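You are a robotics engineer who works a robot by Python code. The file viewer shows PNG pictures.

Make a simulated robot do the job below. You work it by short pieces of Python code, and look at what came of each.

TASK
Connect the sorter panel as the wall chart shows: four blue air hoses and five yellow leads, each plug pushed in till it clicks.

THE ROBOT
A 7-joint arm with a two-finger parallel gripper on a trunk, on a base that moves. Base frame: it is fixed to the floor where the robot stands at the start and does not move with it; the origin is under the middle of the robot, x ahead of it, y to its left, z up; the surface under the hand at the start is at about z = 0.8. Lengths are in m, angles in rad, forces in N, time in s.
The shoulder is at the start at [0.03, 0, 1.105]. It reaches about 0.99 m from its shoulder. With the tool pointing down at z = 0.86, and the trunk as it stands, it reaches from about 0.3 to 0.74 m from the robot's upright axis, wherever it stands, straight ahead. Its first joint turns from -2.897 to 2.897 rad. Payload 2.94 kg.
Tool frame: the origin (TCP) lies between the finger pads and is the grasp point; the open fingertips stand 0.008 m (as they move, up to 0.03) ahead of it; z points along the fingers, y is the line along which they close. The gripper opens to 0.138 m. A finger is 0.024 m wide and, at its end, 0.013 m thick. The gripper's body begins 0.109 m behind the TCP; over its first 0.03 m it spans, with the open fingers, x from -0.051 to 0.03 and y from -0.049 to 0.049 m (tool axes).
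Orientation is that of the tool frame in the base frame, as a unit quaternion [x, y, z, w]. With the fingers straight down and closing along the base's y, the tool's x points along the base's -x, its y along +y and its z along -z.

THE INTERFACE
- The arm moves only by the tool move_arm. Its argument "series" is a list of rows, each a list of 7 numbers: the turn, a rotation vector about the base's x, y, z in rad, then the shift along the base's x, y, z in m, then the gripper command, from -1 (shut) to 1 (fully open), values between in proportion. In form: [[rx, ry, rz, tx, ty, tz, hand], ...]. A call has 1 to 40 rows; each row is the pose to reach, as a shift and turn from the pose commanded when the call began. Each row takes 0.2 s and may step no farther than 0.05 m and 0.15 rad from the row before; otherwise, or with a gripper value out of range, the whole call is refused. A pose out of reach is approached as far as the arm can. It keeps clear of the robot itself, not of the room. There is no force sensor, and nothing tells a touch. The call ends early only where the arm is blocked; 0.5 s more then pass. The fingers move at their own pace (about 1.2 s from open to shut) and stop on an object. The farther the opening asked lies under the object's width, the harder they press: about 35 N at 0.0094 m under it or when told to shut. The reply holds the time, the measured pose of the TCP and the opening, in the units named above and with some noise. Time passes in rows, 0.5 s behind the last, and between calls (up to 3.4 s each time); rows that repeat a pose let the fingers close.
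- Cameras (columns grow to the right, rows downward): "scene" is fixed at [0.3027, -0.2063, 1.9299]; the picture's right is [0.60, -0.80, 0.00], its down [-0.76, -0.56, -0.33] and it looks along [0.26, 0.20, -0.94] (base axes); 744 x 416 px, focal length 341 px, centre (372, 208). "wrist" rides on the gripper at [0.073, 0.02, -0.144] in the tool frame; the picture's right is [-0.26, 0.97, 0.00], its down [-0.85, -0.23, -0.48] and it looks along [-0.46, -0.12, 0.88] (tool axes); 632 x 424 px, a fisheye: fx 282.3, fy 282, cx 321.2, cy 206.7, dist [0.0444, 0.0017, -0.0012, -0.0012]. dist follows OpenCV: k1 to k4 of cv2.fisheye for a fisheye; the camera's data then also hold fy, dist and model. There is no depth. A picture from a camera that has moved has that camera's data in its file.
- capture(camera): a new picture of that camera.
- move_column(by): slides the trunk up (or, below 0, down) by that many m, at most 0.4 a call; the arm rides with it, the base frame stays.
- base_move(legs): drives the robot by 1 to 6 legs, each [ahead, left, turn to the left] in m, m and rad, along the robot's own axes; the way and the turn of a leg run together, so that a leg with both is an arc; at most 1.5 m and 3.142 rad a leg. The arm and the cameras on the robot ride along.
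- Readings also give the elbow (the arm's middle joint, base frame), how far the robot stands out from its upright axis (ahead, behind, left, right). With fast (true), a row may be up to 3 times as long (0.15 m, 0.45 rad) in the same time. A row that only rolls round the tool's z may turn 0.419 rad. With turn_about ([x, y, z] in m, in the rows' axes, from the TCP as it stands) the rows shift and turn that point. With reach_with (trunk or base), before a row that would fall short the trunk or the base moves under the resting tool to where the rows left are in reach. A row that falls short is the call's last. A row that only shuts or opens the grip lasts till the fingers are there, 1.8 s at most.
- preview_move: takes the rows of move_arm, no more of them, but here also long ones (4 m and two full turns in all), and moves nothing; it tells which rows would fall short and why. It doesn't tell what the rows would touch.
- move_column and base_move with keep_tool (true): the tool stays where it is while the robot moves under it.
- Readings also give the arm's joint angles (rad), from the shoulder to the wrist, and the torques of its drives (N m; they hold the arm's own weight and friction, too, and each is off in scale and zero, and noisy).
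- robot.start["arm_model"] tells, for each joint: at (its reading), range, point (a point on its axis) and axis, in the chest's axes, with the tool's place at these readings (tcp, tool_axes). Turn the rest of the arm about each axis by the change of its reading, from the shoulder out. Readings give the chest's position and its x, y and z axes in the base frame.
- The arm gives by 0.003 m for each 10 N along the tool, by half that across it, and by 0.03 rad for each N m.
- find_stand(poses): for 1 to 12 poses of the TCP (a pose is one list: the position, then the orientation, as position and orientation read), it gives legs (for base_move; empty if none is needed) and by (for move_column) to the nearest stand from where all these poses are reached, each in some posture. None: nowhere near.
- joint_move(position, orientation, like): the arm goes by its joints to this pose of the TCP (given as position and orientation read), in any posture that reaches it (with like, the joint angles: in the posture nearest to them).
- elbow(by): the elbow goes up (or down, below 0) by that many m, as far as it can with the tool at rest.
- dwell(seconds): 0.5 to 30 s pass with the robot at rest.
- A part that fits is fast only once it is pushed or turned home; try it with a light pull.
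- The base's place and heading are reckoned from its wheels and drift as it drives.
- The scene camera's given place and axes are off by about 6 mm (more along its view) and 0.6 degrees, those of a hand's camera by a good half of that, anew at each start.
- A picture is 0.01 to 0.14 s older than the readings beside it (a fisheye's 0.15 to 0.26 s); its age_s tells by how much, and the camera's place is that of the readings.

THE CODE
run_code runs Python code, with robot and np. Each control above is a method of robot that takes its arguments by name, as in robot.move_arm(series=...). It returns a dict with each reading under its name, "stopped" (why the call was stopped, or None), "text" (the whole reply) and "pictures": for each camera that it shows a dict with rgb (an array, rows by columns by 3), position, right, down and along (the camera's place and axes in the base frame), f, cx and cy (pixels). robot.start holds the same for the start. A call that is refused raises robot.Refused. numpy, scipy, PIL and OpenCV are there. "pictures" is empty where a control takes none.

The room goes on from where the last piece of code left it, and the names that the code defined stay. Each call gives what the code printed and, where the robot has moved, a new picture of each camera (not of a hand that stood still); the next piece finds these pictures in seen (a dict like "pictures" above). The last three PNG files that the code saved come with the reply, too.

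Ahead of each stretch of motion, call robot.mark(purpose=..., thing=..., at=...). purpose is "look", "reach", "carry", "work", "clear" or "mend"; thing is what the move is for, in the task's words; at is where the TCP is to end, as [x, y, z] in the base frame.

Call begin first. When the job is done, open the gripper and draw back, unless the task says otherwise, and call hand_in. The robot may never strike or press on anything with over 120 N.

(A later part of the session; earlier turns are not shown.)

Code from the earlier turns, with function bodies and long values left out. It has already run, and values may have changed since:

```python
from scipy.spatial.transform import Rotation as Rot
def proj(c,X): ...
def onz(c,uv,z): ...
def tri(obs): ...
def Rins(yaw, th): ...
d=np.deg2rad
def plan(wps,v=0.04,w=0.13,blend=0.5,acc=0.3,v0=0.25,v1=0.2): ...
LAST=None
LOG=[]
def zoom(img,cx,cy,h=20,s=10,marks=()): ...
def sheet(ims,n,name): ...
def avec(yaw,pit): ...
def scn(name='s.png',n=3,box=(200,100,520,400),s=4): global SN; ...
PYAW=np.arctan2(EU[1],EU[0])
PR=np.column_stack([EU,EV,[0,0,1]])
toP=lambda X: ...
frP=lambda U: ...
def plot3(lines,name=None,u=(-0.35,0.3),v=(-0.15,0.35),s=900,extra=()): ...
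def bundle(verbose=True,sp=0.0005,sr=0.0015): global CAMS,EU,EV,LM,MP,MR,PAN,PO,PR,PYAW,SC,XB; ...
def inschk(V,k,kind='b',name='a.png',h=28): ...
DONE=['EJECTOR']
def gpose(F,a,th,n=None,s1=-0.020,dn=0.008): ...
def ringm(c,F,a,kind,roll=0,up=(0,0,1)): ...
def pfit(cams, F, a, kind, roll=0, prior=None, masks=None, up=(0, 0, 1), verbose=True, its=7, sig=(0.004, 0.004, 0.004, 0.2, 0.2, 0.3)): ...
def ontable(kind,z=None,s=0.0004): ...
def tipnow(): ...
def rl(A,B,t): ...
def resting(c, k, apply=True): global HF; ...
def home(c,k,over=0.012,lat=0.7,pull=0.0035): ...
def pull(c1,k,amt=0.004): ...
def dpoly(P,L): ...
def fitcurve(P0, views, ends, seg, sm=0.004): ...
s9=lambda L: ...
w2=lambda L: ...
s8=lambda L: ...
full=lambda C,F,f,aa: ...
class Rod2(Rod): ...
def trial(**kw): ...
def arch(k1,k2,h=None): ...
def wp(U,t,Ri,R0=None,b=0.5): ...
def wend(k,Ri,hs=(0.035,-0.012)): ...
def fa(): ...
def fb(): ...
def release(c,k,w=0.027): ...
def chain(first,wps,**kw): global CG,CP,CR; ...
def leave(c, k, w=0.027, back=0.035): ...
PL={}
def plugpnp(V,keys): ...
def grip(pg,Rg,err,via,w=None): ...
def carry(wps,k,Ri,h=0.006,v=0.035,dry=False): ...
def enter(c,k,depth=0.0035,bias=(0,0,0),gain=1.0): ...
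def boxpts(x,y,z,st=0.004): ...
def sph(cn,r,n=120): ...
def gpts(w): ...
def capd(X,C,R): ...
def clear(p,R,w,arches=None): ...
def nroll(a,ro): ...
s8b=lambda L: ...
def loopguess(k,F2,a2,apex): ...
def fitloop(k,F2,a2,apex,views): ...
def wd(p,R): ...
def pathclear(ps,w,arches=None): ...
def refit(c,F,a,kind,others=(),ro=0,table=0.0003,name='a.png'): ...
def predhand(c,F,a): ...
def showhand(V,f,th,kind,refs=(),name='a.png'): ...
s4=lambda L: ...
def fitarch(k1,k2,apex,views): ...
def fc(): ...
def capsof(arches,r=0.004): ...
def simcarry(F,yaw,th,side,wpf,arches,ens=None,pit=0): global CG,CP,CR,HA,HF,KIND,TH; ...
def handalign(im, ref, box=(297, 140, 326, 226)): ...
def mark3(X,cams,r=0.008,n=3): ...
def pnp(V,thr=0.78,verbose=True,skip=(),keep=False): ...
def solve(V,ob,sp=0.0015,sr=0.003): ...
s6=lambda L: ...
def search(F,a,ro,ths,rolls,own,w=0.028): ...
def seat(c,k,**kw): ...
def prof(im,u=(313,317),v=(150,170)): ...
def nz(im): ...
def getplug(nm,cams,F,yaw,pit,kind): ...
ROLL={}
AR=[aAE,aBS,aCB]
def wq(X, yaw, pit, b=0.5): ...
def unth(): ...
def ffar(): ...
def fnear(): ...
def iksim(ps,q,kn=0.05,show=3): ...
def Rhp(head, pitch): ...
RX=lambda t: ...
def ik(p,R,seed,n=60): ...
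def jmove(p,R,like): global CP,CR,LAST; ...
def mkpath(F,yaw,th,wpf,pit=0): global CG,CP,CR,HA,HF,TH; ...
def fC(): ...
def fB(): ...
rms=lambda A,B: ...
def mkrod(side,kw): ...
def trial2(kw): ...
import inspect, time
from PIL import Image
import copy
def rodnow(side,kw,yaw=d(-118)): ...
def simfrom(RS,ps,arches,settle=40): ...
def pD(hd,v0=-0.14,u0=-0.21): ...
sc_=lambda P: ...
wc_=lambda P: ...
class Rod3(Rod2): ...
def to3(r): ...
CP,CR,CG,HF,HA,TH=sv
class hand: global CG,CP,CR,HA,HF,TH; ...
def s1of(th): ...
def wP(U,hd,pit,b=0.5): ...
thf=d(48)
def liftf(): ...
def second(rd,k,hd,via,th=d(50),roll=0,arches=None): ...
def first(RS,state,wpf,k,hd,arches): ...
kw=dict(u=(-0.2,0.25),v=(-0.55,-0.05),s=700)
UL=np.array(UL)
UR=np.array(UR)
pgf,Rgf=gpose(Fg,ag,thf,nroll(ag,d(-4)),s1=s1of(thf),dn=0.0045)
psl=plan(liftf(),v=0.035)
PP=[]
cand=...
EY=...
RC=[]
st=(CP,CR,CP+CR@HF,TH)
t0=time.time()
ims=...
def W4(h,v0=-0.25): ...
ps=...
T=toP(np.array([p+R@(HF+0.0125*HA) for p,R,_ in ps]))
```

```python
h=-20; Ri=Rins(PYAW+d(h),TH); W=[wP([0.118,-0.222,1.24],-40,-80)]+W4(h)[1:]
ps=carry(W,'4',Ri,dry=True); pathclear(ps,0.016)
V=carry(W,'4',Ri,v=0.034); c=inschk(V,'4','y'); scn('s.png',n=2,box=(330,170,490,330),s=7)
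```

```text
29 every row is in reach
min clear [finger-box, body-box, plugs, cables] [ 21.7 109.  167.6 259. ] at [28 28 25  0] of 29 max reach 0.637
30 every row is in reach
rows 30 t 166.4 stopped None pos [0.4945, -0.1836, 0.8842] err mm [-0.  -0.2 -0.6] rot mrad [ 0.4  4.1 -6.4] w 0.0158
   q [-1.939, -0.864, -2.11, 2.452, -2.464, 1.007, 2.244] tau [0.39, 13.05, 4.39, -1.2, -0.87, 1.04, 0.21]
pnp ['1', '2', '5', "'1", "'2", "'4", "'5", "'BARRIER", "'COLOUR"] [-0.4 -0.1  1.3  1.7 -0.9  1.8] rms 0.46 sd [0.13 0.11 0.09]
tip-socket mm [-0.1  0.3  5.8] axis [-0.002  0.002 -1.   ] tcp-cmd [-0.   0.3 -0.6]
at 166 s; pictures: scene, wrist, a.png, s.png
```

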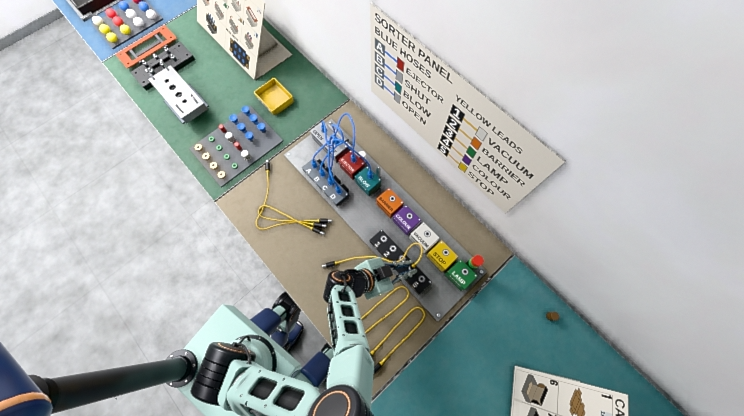

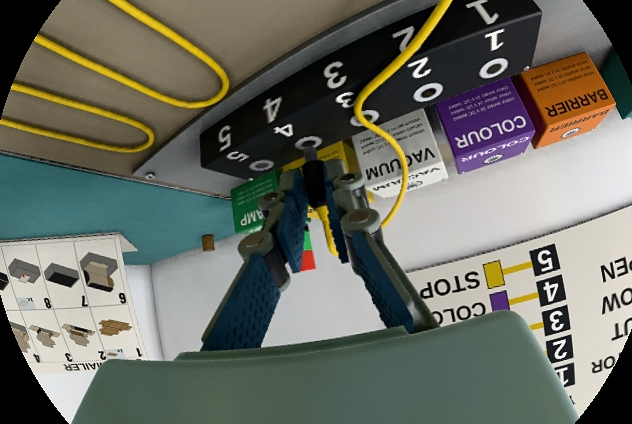

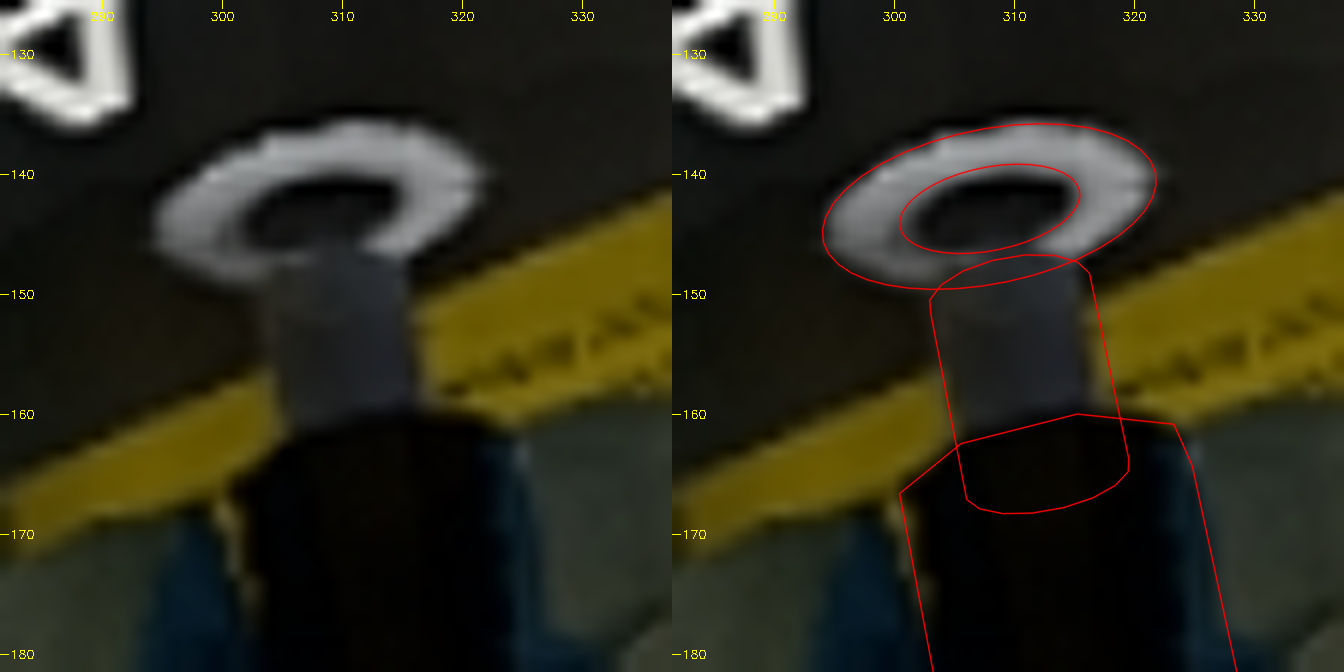

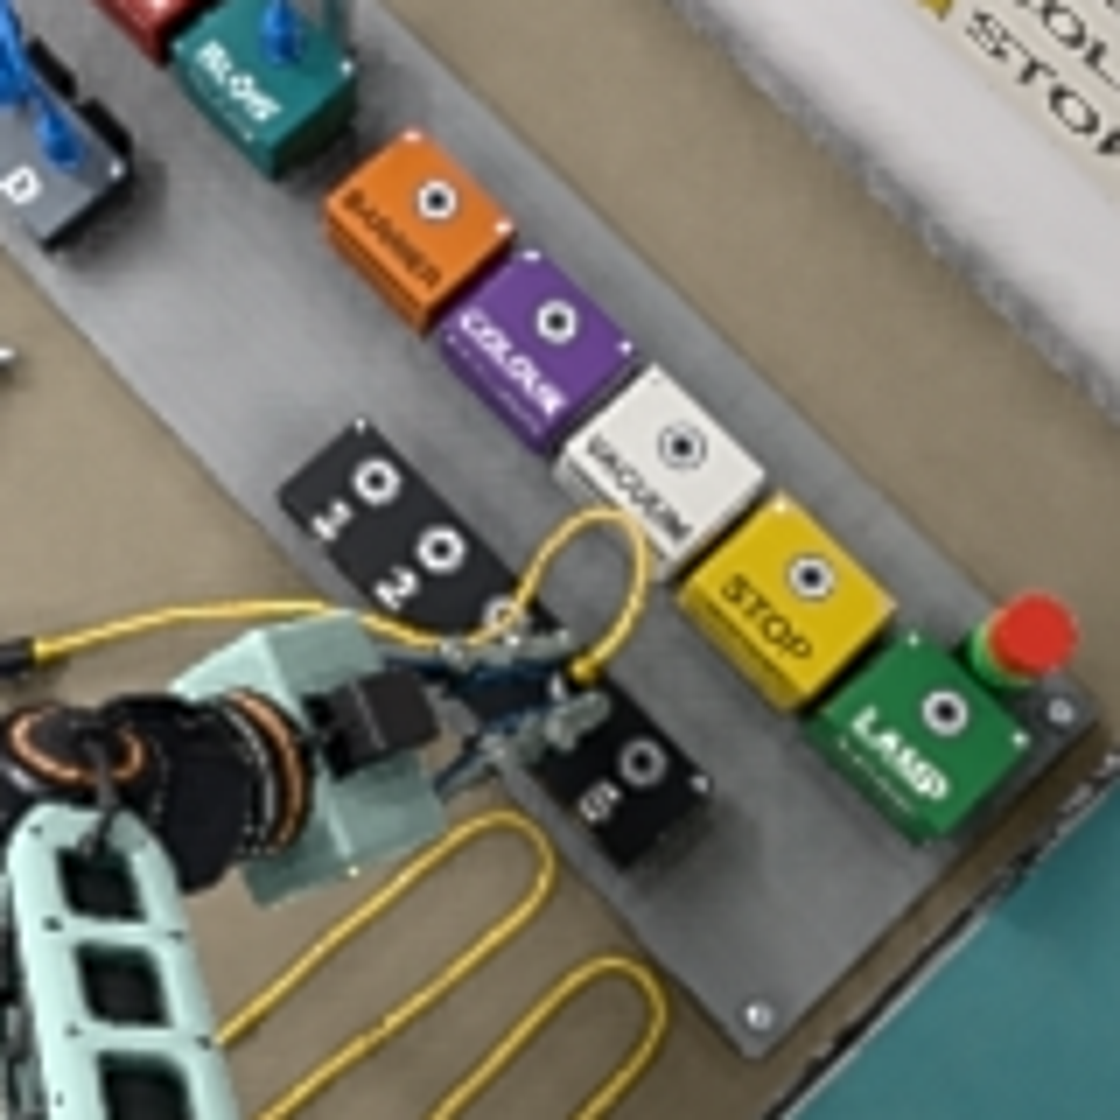

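```python
c2,ok=seat(c,'4'); print(ok)
```

```text
off [-0.1  0.3  5.3]
rows 4 t 167.5 stopped None pos [0.4945, -0.1832, 0.8784] err mm [-0.2  0.6  2.4] rot mrad [ 2.  -4.7 -0.1] w 0.0158
   q [-1.948, -0.885, -2.133, 2.454, -2.505, 1.021, 2.262] tau [1.96, 13.27, 3.01, -1.3, -0.3, 1.17, 0.18]
pnp ['1', '2', '5', "'1", "'2", "'3", "'4", "'5", "'BARRIER", "'COLOUR"] [-0.3  0.   2.5 -0.3  2.7 -1.9] rms 0.42 sd [0.11 0.09 0.08]
tip-socket mm [-0.3  0.6 -0.8] axis [ 0.002  0.    -1.   ] tcp-cmd [-0.5  1.   1.4]
rows 6 t 168.9 stopped None pos [0.4948, -0.1841, 0.8676] err mm [-0.   0.1 13.3] rot mrad [-17.6 -31.8  -3.4] w 0.0158
   q [-1.977, -0.942, -2.175, 2.454, -2.581, 1.094, 2.295] tau [0.37, 5.46, -2.23, 2.7, 2.39, -2.92, 0.13]
pressed: face-socket mm [ 0.4 -0.1  0.6] tcp-cmd [-0.8  1.2 11.9]
rows 3 t 169.8 stopped None pos [0.4956, -0.1838, 0.8679] err mm [ 0.8  0.4 -2.2] rot mrad [ 3.4  4.2 -2.5] w 0.0158
   q [-1.96, -0.909, -2.149, 2.445, -2.517, 1.033, 2.26] tau [1.13, 16.37, 6.72, -1.74, -1.52, 1.74, 0.13]
pulled: face-socket mm [ 0.4 -0.3  0.2] tcp-cmd [ 0.   0.4 -3.7]
True
at 170 s; pictures: scene, wrist, e.png, a.png
```

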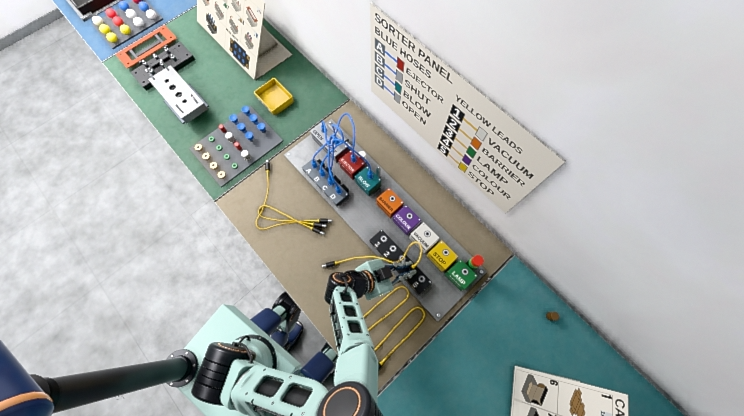

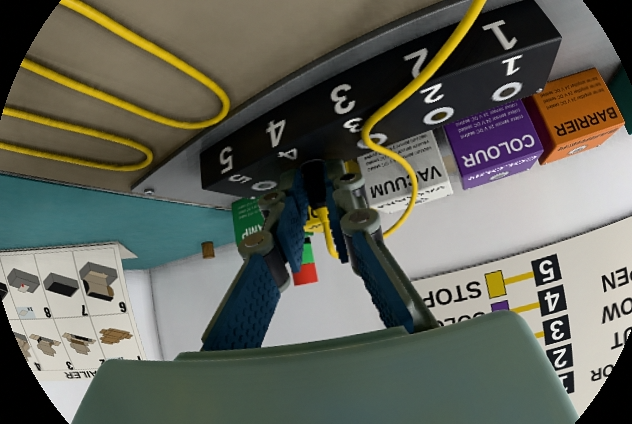

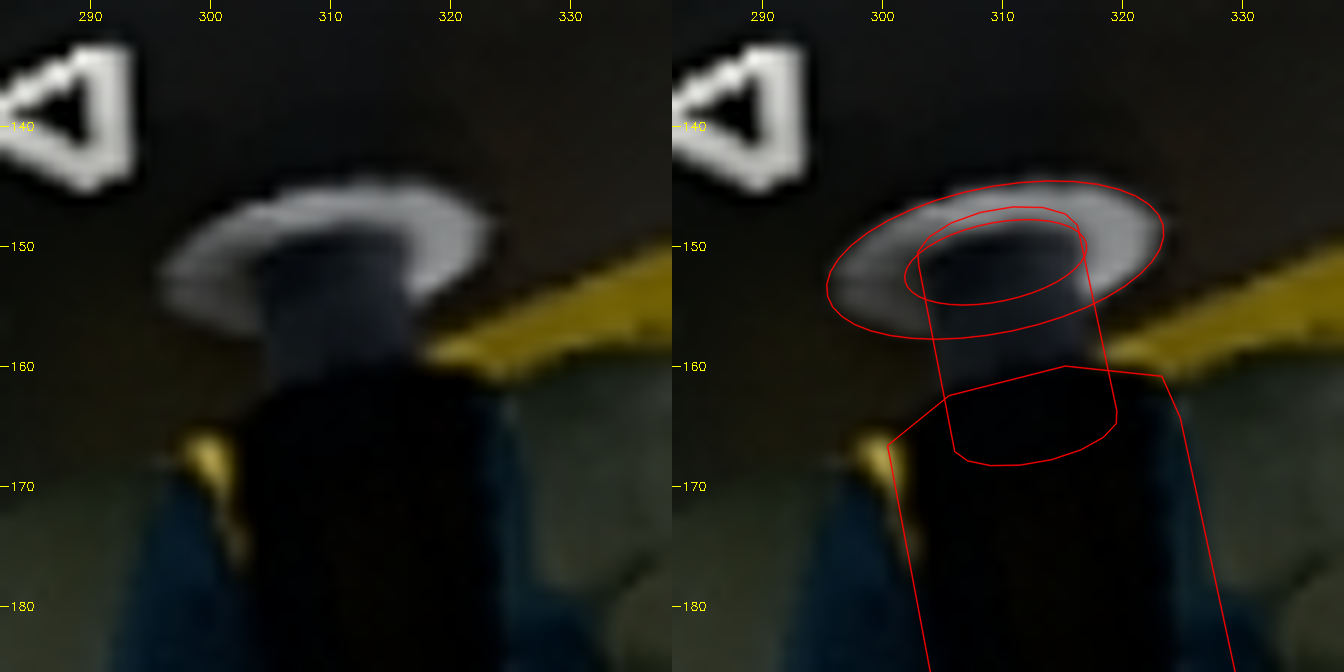

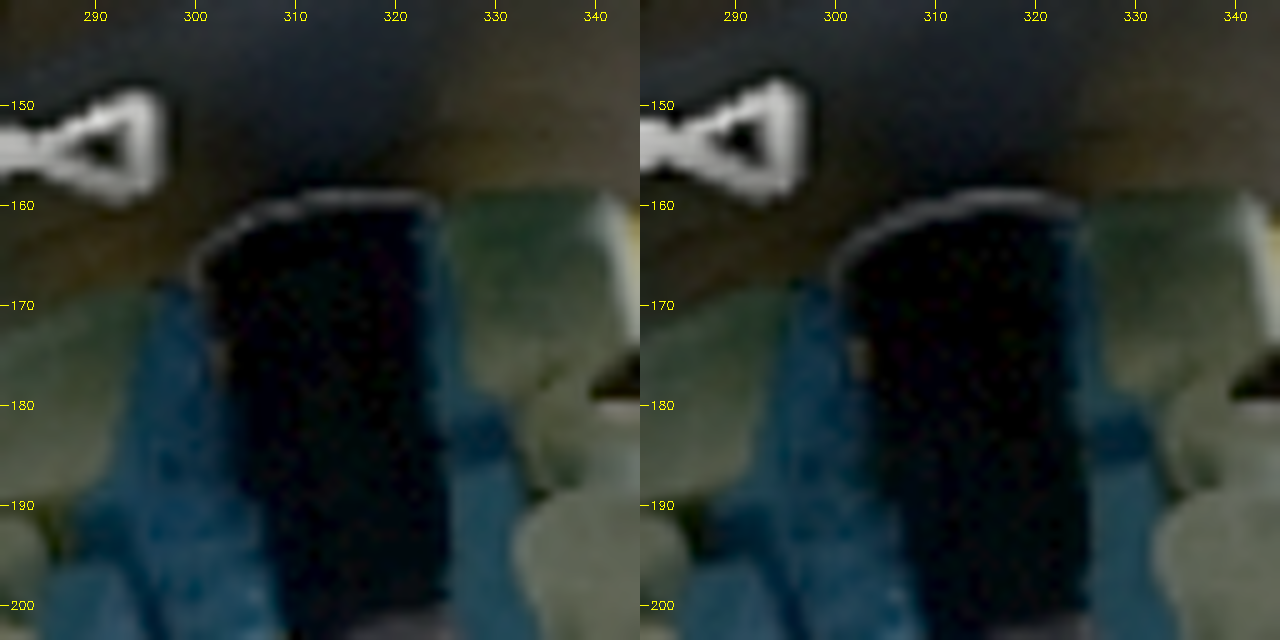

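```python
DONE.append('4'); c42=c2
scn('s.png',n=4,box=(315,225,435,285),s=12)
F=onz(SN,np.array([325.5,265.0]),0.808); ims=getplug('y4',[SN],F,135,0,'y'); print(toP(PL['y4'][0]),PL['y4'][1]@PR)
sheet([zoom(SN['rgb'],330,264,h=14,s=24,marks=ringm(SN,*PL['y4'],ROLL['y4']))],1,'a.png')
Image.fromarray(c2['rgb']).crop((290,0,520,290)).resize((920,1160),Image.BICUBIC).save('w.png')
```

```text
y4 F [0.36   0.0347 0.8079] tip [0.3529 0.045  0.8078] yaw 124.4 pit -0.5 roll 7.8 sd [1.52 1.13 3.06] [ 6.3  4.4 14.3] res 19.6
[-0.1956 -0.1598  0.8079] [-0.7074  0.7067 -0.0095]
at 170 s; pictures: s.png, a.png, w.png
```

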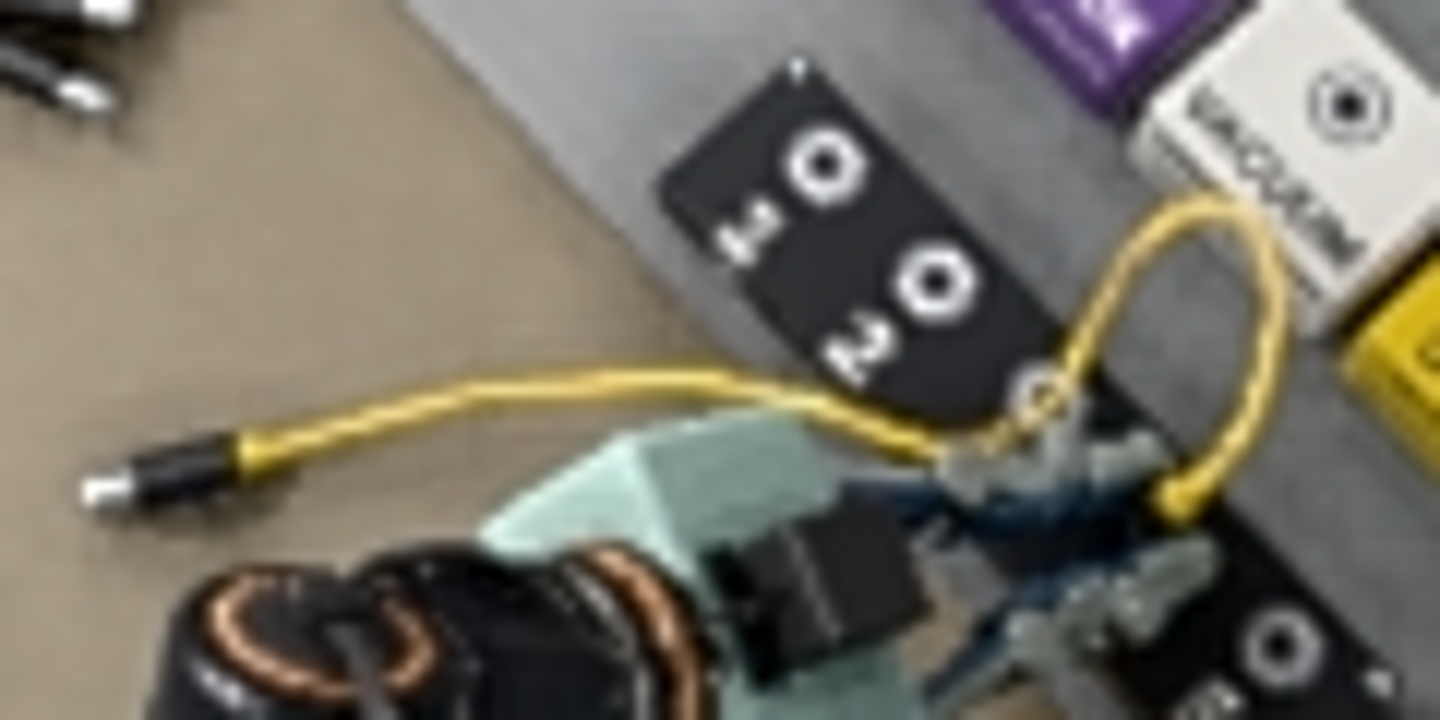

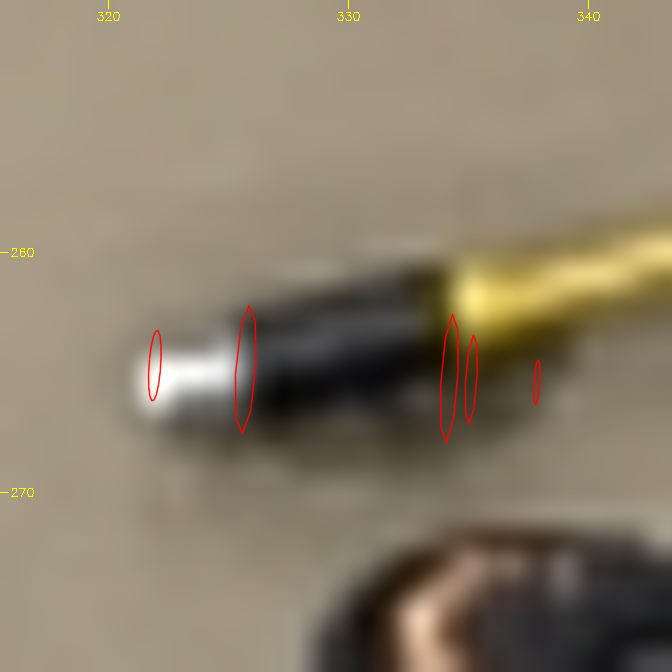

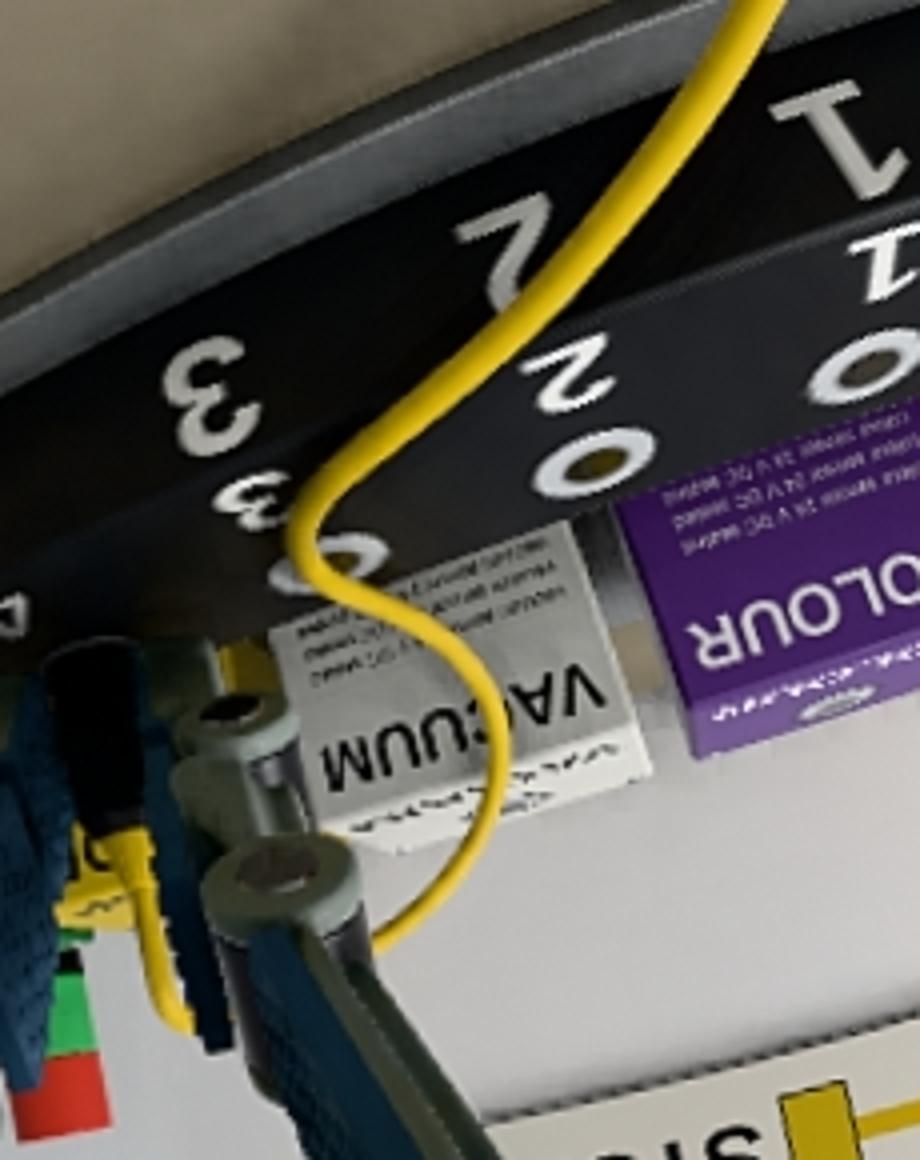

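```python
F=onz(SN,np.array([325.6,264.8]),0.808); B=onz(SN,np.array([334.5,262.2]),0.808); y_=np.arctan2(*(F-B)[[1,0]]); print(np.rad2deg(y_))
F4,a4,ro4=pfit([SN],F,avec(y_,0),'y',sig=(0.002,0.002,0.0003,0.1,0.1,0.1),prior=ontable('y',s=0.0003))
sc_=lambda P:[(315+p[0]/12-0.46,225+p[1]/12-0.46) for p in P]; wc_=lambda P:[(290+p[0]/4-0.375,p[1]/4-0.375) for p in P]
vs=[(SN,sc_([(1215,480),(1255,410),(1275,330),(1270,255),(1235,210),(1190,210),(1140,250),(1100,320),(1065,375),(1030,420),(930,450),(860,425),(780,395),(690,378),(600,380),(480,392),(380,420),(300,445)])),(c2,wc_([(760,0),(700,100),(620,205),(530,310),(430,400),(340,465),(303,530),(330,585),(400,615),(460,660),(497,740),(490,830),(450,900),(390,945),(160,980),(148,920)]))]
from scipy.interpolate import CubicSpline
G=CubicSpline([0,.1,.22,.35,.5,.62,.8,1],np.vstack([LM['4']+[0,0,0.03],frP([[0.01,-0.355,0.905],[0.05,-0.33,0.9],[0.04,-0.31,0.85],[-0.02,-0.31,0.84],[-0.06,-0.28,0.835],[-0.11,-0.23,0.82]]),F4-0.03*a4]))(np.linspace(0,1,21))
C=fitcurve(G,vs,{0:(LM['4']+[0,0,0.03],0.0005),1:(LM['4']+[0,0,0.051],0.004),20:(F4-0.03*a4,0.001),19:(F4-0.051*a4,0.003)},0.0212)
LY4=np.vstack([LM['4'],C,F4,F4+0.012*a4]); print(toP(LY4).round(3).tolist())
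sheet([zoom(SN['rgb'],330,264,h=14,s=24,marks=ringm(SN,F4,a4,'y',ro4)),zoom(SN['rgb'],375,255,h=56,s=6,marks=[proj(SN,LY4)])],2,'a.png')
```

```text
143.45657457458034
F [0.3587 0.0337 0.8081] tip [0.3486 0.041  0.8083] yaw 143.9 pit 1.0 roll 3.5 sd [0.74 0.73 0.21] [5.2 2.1 4.9] res 9.5
cost 38.8 len 0.4276885062009942
[[-0.0, -0.358, 0.835], [0.0, -0.358, 0.866], [0.007, -0.362, 0.889], [0.024, -0.357, 0.898], [0.043, -0.346, 0.896], [0.057, -0.331, 0.889], [0.063, -0.314, 0.878], [0.057, -0.304, 0.862], [0.042, -0.302, 0.847], [0.023, -0.309, 0.839], [0.003, -0.315, 0.837], [-0.017, -0.313, 0.837], [-0.034, -0.301, 0.838], [-0.044, -0.283, 0.84], [-0.054, -0.264, 0.837], [-0.066, -0.246, 0.831], [-0.079, -0.231, 0.825], [-0.095, -0.217, 0.82], [-0.112, -0.204, 0.815], [-0.131, -0.194, 0.811], [-0.15, -0.184, 0.808], [-0.169, -0.174, 0.808], [-0.197, -0.161, 0.808], [-0.207, -0.156, 0.808]]
at 170 s; pictures: a.png
```

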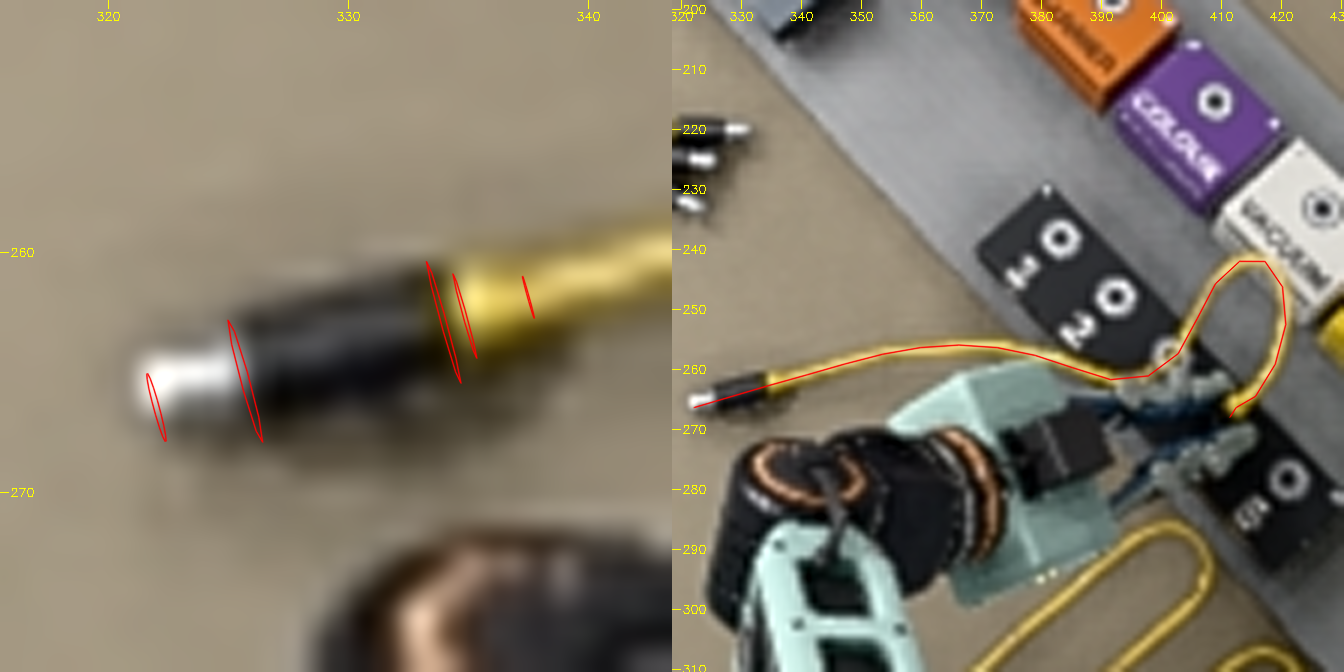

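```python
iL=[i for i,l in enumerate(LOG) if abs(l['t']-142.0)<0.2][0]
with hand(LOG[iL]['cp'],LOG[iL]['cR'],LOG[iL]['cp']+LOG[iL]['cR']@HF,TH):
    Ri4=Rins(PYAW+d(-20),TH); ps4=[(CP,CR,-1)]+plan([wP([0.118,-0.222,1.24],-40,-80),wP([-0.19,-0.25,1.23],-25,-62,0.3),wP([-0.26,-0.16,1.1],-20,-57),wP([-0.215,-0.25,1.0],-20,-57),wP([-0.10,-0.30,0.905],-20,-75)]+wend('4',Ri4),v=0.05)
def toend(rd,F,a,n=25,spin=0):
    a0=rd.R[-1][:,0]; v=np.cross(a0,a); Rt=Rot.from_rotvec(a*spin).as_matrix()@Rot.from_rotvec(v/max(np.linalg.norm(v),1e-9)*np.arccos(np.clip(a0@a,-1,1))).as_matrix()@rd.R[-1]
    rd.moveend(F,Rt,n)
    for _ in range(25): rd.step(rd.p0,rd.R0,it=3)
    return rd
def try4(kw_):
    rd=to3(mkrod(1,kw_)); rd.r[:40]=0.0022; rd.drive([(pgf,Rgf,-1)]+psl[3::4]+ps4,HF,HA,settle=15,ds=0.008); f=rd.free()[0].copy()
    toend(rd,F4,a4); return rd,f
t0=time.time(); RS=[]
for kw_ in [dict(EI=e,ty=ty,mp=m,rho=r,mu=0.7,tw=t,EI2=0.002) for e,m,r,t,ty in ((0.00016,0.012,0.03,2.5,1e-4),(0.00012,0.008,0.03,1.0,1e-4),(0.00008,0.004,0.03,1.0,1e-4),(0.00008,0.004,0.03,2.5,1e-4),(0.00005,0.002,0.03,1.0,1e-4),(0.0001,0.008,0.03,1.0,6e-4),(0.00008,0.004,0.03,0.5,1e-4))]:
    rd,f=try4(kw_); RS.append(rd); print(kw_,toP(f).round(3),'rms %.1f'%(rms(rd.line(),LY4)*1e3),'top %.3f'%rd.line()[:,2].max())
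print(time.time()-t0)
plot3([r.line() for r in RS]+[LY4],'a.png',u=(-0.25,0.2),v=(-0.5,-0.1),s=1400);
```

```text
{'EI': 0.00016, 'ty': 0.0001, 'mp': 0.012, 'rho': 0.03, 'mu': 0.7, 'tw': 2.5, 'EI2': 0.002} [-0.141 -0.222  0.805] rms 55.2 top 0.915
{'EI': 0.00012, 'ty': 0.0001, 'mp': 0.008, 'rho': 0.03, 'mu': 0.7, 'tw': 1.0, 'EI2': 0.002} [-0.139 -0.215  0.806] rms 48.0 top 0.912
{'EI': 8e-05, 'ty': 0.0001, 'mp': 0.004, 'rho': 0.03, 'mu': 0.7, 'tw': 1.0, 'EI2': 0.002} [-0.166 -0.181  0.81 ] rms 19.4 top 0.904
{'EI': 8e-05, 'ty': 0.0001, 'mp': 0.004, 'rho': 0.03, 'mu': 0.7, 'tw': 2.5, 'EI2': 0.002} [-0.165 -0.183  0.809] rms 39.4 top 0.901
{'EI': 5e-05, 'ty': 0.0001, 'mp': 0.002, 'rho': 0.03, 'mu': 0.7, 'tw': 1.0, 'EI2': 0.002} [-0.197 -0.208  0.811] rms 59.1 top 0.899
{'EI': 0.0001, 'ty': 0.0006, 'mp': 0.008, 'rho': 0.03, 'mu': 0.7, 'tw': 1.0, 'EI2': 0.002} [-0.161 -0.229  0.807] rms 38.7 top 0.902
{'EI': 8e-05, 'ty': 0.0001, 'mp': 0.004, 'rho': 0.03, 'mu': 0.7, 'tw': 0.5, 'EI2': 0.002} [-0.17  -0.184  0.809] rms 21.3 top 0.908
16.734487295150757
at 170 s; pictures: a.png
```

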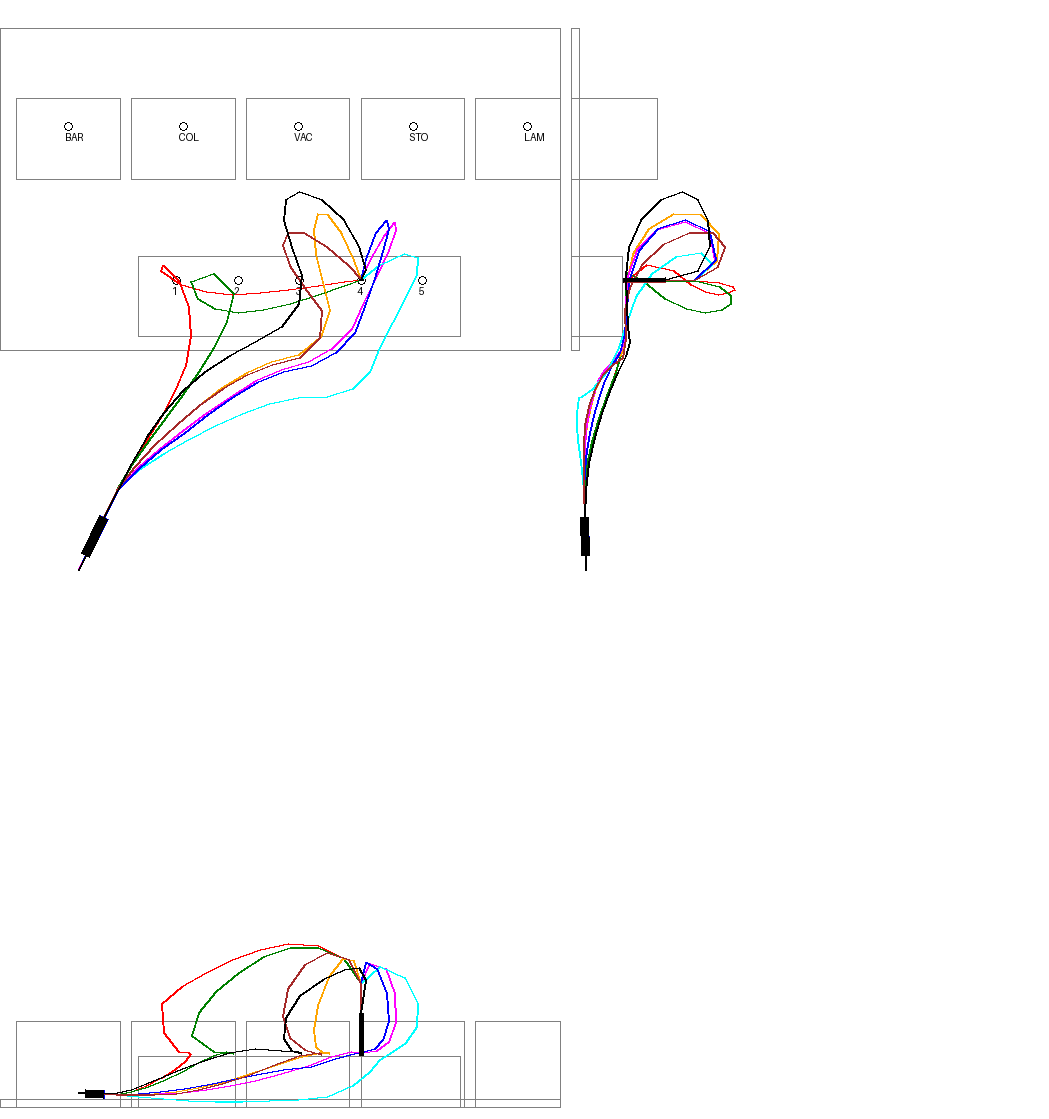

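```python
def mky(side,kw):
    kw=dict(kw); e2=kw.pop('EI2',0.002); rd=Rod3(side,k2=e2/kw['EI'],**kw); rd.r[:40]=0.0022; return rd
HANG=np.array([(430,157.5),(436,155.3),(441,158),(444,166),(444.5,180),(445,190),(444,194),(438,194),(432,197),(428,203),(426,207)])
def try4(kw_):
    rd=mky(1,kw_); rd.drive([(pgf,Rgf,-1)]+psl[3::4]+ps4[:1],HF,HA,settle=30,ds=0.008); eh=np.sqrt((dpoly(HANG,proj(SN,rd.line()))**2).mean()); zh=rd.free()[0][2]
    rd.drive(ps4,HF,HA,settle=15,ds=0.008); f=rd.free()[0].copy(); toend(rd,F4,a4); return rd,f,eh,zh
rng=np.random.default_rng(1); t0=time.time(); RES=[]
while time.time()-t0<165:
    EI=np.exp(rng.uniform(np.log(7e-5),np.log(1.8e-4))); kw_=dict(EI=EI,ty=np.exp(rng.uniform(np.log(2e-5),np.log(5e-4))),mp=rng.uniform(0.003,0.012),rho=0.03,mu=rng.uniform(0.3,1.0),tw=np.exp(rng.uniform(np.log(0.5),np.log(2.5))),neck=rng.choice([1,2,4,30]))
    rd,f,eh,zh=try4(kw_); RES.append((rms(rd.line(),LY4)*1e3,eh,zh,kw_,rd))
RES.sort(key=lambda r:r[0]+3*r[1]); print(len(RES))
for r in RES[:8]: print('%.1f %.1f %.3f'%r[:3],{k:float('%.3g'%v) for k,v in r[3].items()})
plot3([r[4].line() for r in RES[:7]]+[LY4],'a.png',u=(-0.25,0.2),v=(-0.5,-0.1),s=1400);
```

```text
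61
21.9 2.1 0.860 {'EI': 0.000133, 'ty': 0.000252, 'mp': 0.00472, 'rho': 0.03, 'mu': 0.862, 'tw': 0.68, 'neck': 30.0}
18.2 4.2 0.816 {'EI': 7.35e-05, 'ty': 3.95e-05, 'mp': 0.00424, 'rho': 0.03, 'mu': 0.989, 'tw': 0.502, 'neck': 2.0}
26.1 1.8 0.846 {'EI': 0.000125, 'ty': 2.23e-05, 'mp': 0.00468, 'rho': 0.03, 'mu': 0.772, 'tw': 1.25, 'neck': 4.0}
27.9 1.8 0.838 {'EI': 9.09e-05, 'ty': 3.08e-05, 'mp': 0.00341, 'rho': 0.03, 'mu': 0.422, 'tw': 0.681, 'neck': 4.0}
36.3 1.5 0.856 {'EI': 0.000114, 'ty': 0.000426, 'mp': 0.0043, 'rho': 0.03, 'mu': 0.964, 'tw': 0.826, 'neck': 30.0}
22.8 6.2 0.811 {'EI': 7.05e-05, 'ty': 0.00016, 'mp': 0.00948, 'rho': 0.03, 'mu': 0.885, 'tw': 0.787, 'neck': 2.0}
32.1 4.0 0.816 {'EI': 7.93e-05, 'ty': 6.94e-05, 'mp': 0.00605, 'rho': 0.03, 'mu': 0.912, 'tw': 0.981, 'neck': 2.0}
37.4 2.3 0.843 {'EI': 0.000101, 'ty': 0.000461, 'mp': 0.00863, 'rho': 0.03, 'mu': 0.786, 'tw': 1.16, 'neck': 30.0}
at 170 s; pictures: a.png
```

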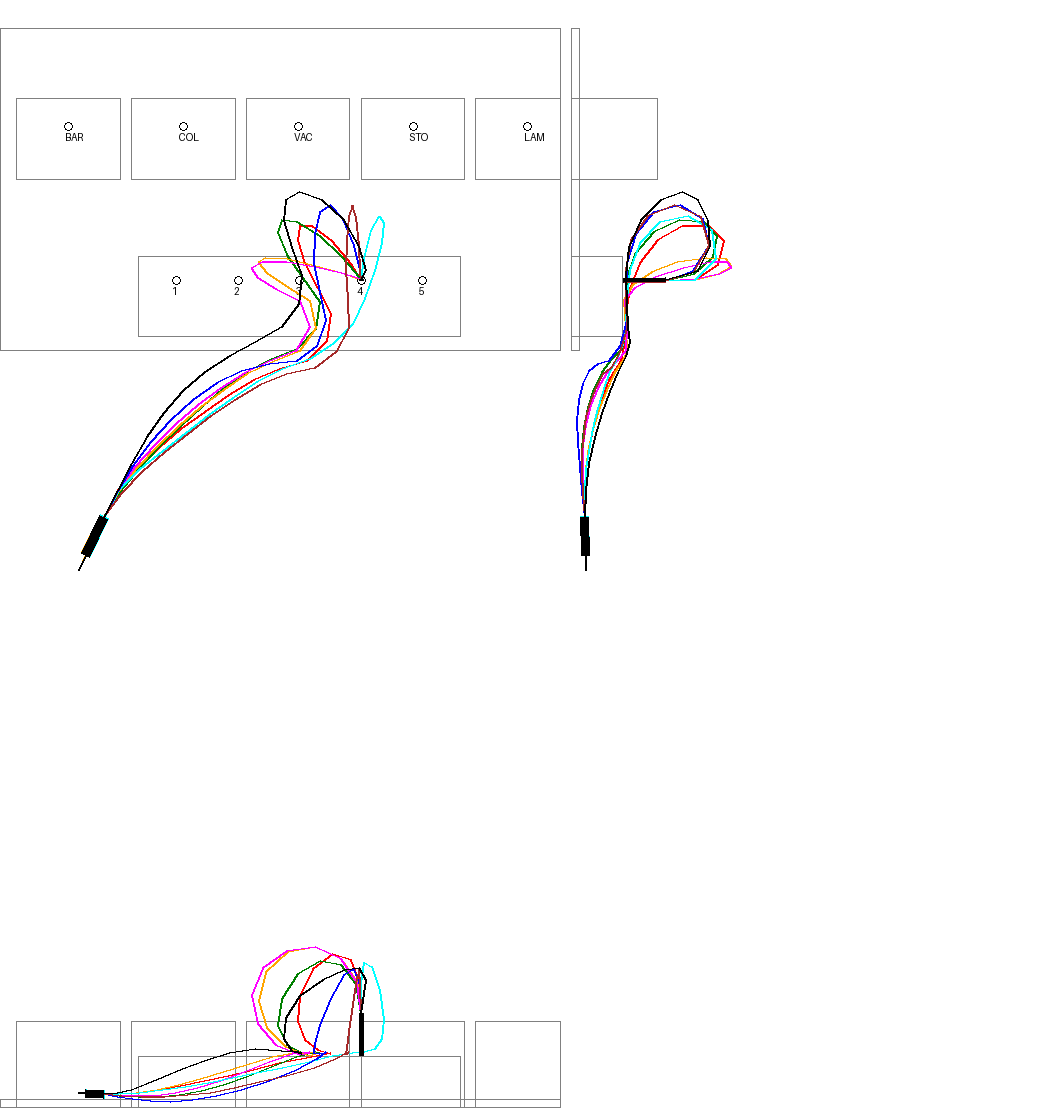

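```python
EYK=[r[3] for r in RES[:4]]; R4=[r[4] for r in RES[:4]]
def second2(rd,k,hd,wpf,th=d(45),roll=0,ds=0.005):
    rd=copy.deepcopy(rd); F,a=rd.free(); p,R=gpose(F,a,th,nroll(a,d(roll)),s1=s1of(th),dn=0.007)
    with hand(p,R,F,th):
        Ri=Rins(PYAW+d(hd),th); ps=[(CP,CR,-1)]+plan(wpf(Ri)+wend(k,Ri),v=0.04); rd.drive2(ps,HF,HA,ds=ds,settle=25)
    return rd
P_={'direct':lambda Ri:[wp([-0.2,-0.16,0.85],0.1,Ri),wp([-0.07,-0.21,0.90],0.8,Ri)],
 'left':lambda Ri:[wp([-0.2,-0.16,0.85],0.1,Ri),wp([-0.05,-0.10,0.92],0.8,Ri),wp([0.08,-0.10,0.92],1,Ri)],
 'high':lambda Ri:[wp([-0.2,-0.16,0.86],0.1,Ri),wp([-0.07,-0.2,1.02],0.8,Ri),wp([0.07,-0.22,1.05],1,Ri)],
 'behind':lambda Ri:[wp([-0.2,-0.16,0.86],0.1,Ri),wp([-0.05,-0.17,0.96],0.8,Ri),wp([0.2,-0.18,1.0],1,Ri),wp([0.2,-0.21,0.9],1,Ri)]}
t0=time.time(); ims=[]; OUT={}
for nm,f in P_.items():
    OUT[nm]=[second2(r,'COLOUR',-15,f) for r in R4]; ims.append(plot3([r.line() for r in OUT[nm]],u=(-0.15,0.25),v=(-0.52,-0.08),s=1100)[:-130])
print(time.time()-t0); sheet(ims,2,'a.png')
```

```text
32.16005325317383
at 170 s; pictures: a.png
```

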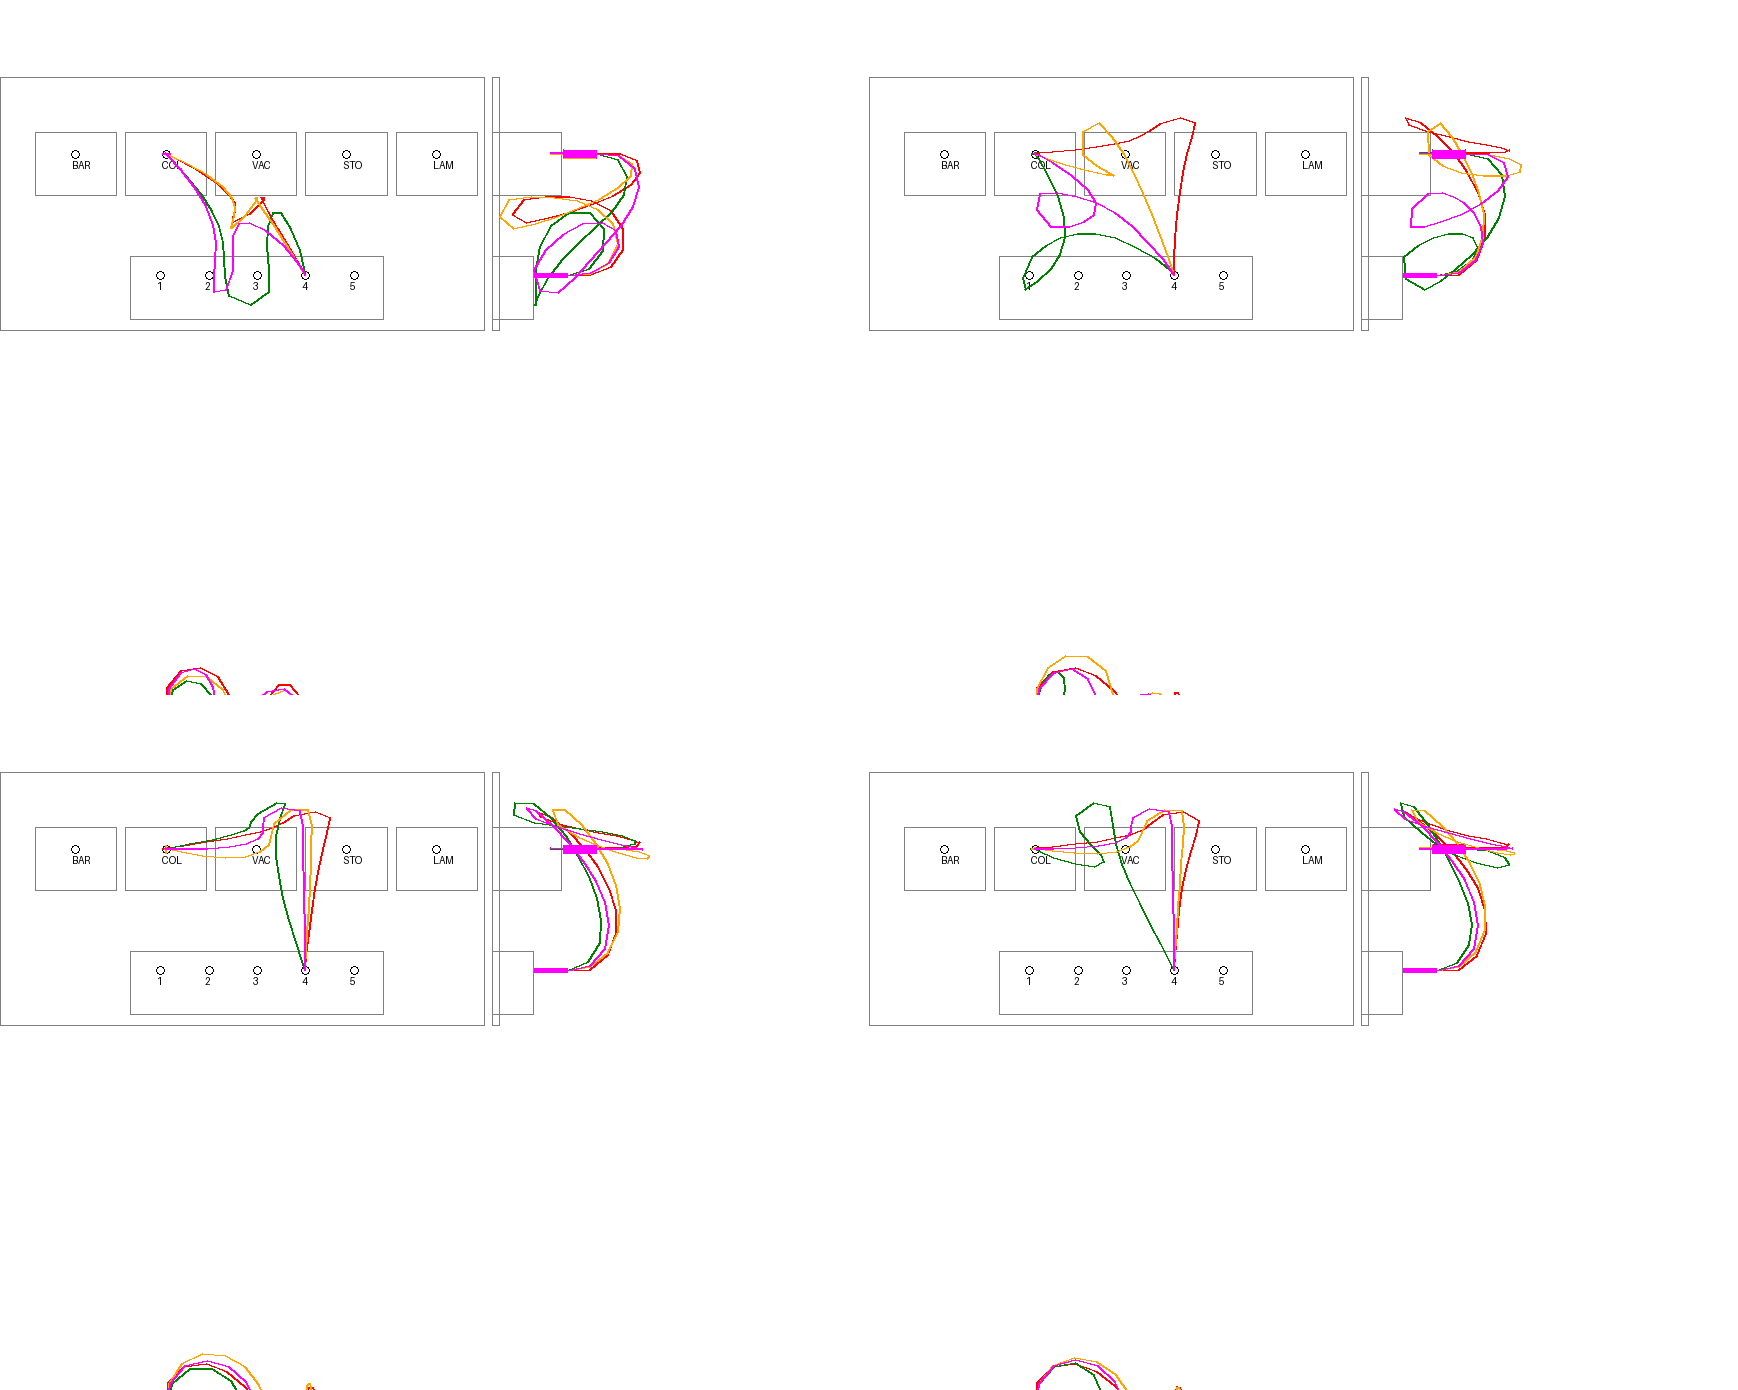

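```python
def access(k,hd=0,th=d(45)):
    S=LM[k]; R=Rins(PYAW+d(hd),th); tip=S+[0,0,0.02]; z=R[:,2]; y=R[:,1]
    return np.array([[S,S+[0,0,0.045]],[tip+0.018*y,tip+0.024*y-0.13*z],[tip-0.018*y,tip-0.024*y-0.13*z]]),np.array([0.009,0.012,0.012])
def dense(L,n=4): return np.vstack([L[i]+(L[i+1]-L[i])*t for i in range(len(L)-1) for t in np.arange(n)/n])
def room(L,ks):
    X=dense(L[1:-2]); out=[]
    for k in ks:
        C,R=access(k); out.append((capd(X,C[:1],R[:1]).min()-0.002,capd(X,C[1:],R[1:]).min()-0.002))
    return np.array(out)
def score(Ls,ks):
    r=np.array([room(L,ks) for L in Ls]); return (np.maximum(0,0.02-r[...,0])**2).sum(1)*1e4+(np.maximum(0,0.008-r[...,1])**2).sum(1)*0.5e4
KS=['1','2','3','5','VACUUM','STOP','BARRIER','LAMP']
for nm in OUT: print(nm,score([r.line() for r in OUT[nm]],KS).round(1))
rng=np.random.default_rng(2); t0=time.time(); TR=[]
cands=[([-0.07,-0.22,0.94],[0.06,-0.24,0.94],-15),([-0.07,-0.26,0.90],[0.10,-0.29,0.92],-15),([-0.07,-0.21,0.90],[0.15,-0.21,0.91],-15),([-0.07,-0.18,0.90],[0.11,-0.17,0.91],-15),([-0.07,-0.21,0.92],[0.13,-0.2,0.95],-15),([-0.07,-0.21,0.90],[0.15,-0.21,0.91],-40),([-0.07,-0.21,0.90],[0.15,-0.21,0.91],10),([-0.07,-0.2,0.97],[0.03,-0.22,0.97],-15),([-0.07,-0.21,0.90],[0.06,-0.22,0.90],-45),([-0.07,-0.21,0.90],[0.06,-0.22,0.90],15),([-0.07,-0.21,0.90],[0.19,-0.22,0.91],-15),([-0.07,-0.27,0.90],[0.16,-0.27,0.92],-15)]
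for u2,u3,h in cands:
    o=[second2(r,'COLOUR',h,lambda Ri:[wp([-0.2,-0.16,0.85],0.1,Ri),wp(u2,0.8,Ri),wp(u3,1,Ri)]) for r in R4]; s_=score([r.line() for r in o],KS); TR.append((s_.mean(),u2,u3,h,o)); print(u2,u3,h,s_.round(1))
TR.sort(key=lambda r:r[0]); print(time.time()-t0)
sheet([plot3([r.line() for r in t[4]],u=(-0.1,0.2),v=(-0.52,-0.08),s=1100)[:330] for t in TR[:6]],2,'a.png')
```

```text
direct [1.1 8.9 0.9 7.8]
left [ 6.   7.8 10.3  0.7]
high [5.9 2.6 7.4 5.6]
behind [6.9 7.7 8.8 5.1]
[-0.07, -0.22, 0.94] [0.06, -0.24, 0.94] -15 [ 5.3 12.6  0.8  1.5]
[-0.07, -0.26, 0.9] [0.1, -0.29, 0.92] -15 [ 1.7 10.5  0.9  0.1]
[-0.07, -0.21, 0.9] [0.15, -0.21, 0.91] -15 [ 0.7 14.8  0.9  0. ]
[-0.07, -0.18, 0.9] [0.11, -0.17, 0.91] -15 [ 0.8 12.2  1.2  0. ]
[-0.07, -0.21, 0.92] [0.13, -0.2, 0.95] -15 [7.1 0.2 2.3 0. ]
[-0.07, -0.21, 0.9] [0.15, -0.21, 0.91] -40 [ 0.5 14.6  0.8  0. ]
[-0.07, -0.21, 0.9] [0.15, -0.21, 0.91] 10 [ 1.6 13.8  1.1  0.4]
[-0.07, -0.2, 0.97] [0.03, -0.22, 0.97] -15 [4.7 1.  7.3 9.2]
[-0.07, -0.21, 0.9] [0.06, -0.22, 0.9] -45 [ 0.9 10.8  0.8  5.6]
[-0.07, -0.21, 0.9] [0.06, -0.22, 0.9] 15 [2.1 8.5 1.3 8.9]
[-0.07, -0.21, 0.9] [0.19, -0.22, 0.91] -15 [0.9 0.9 0.9 0. ]
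[-0.07, -0.27, 0.9] [0.16, -0.27, 0.92] -15 [ 1.  14.7  1.   0.2]
97.79543161392212
at 170 s; pictures: a.png
```

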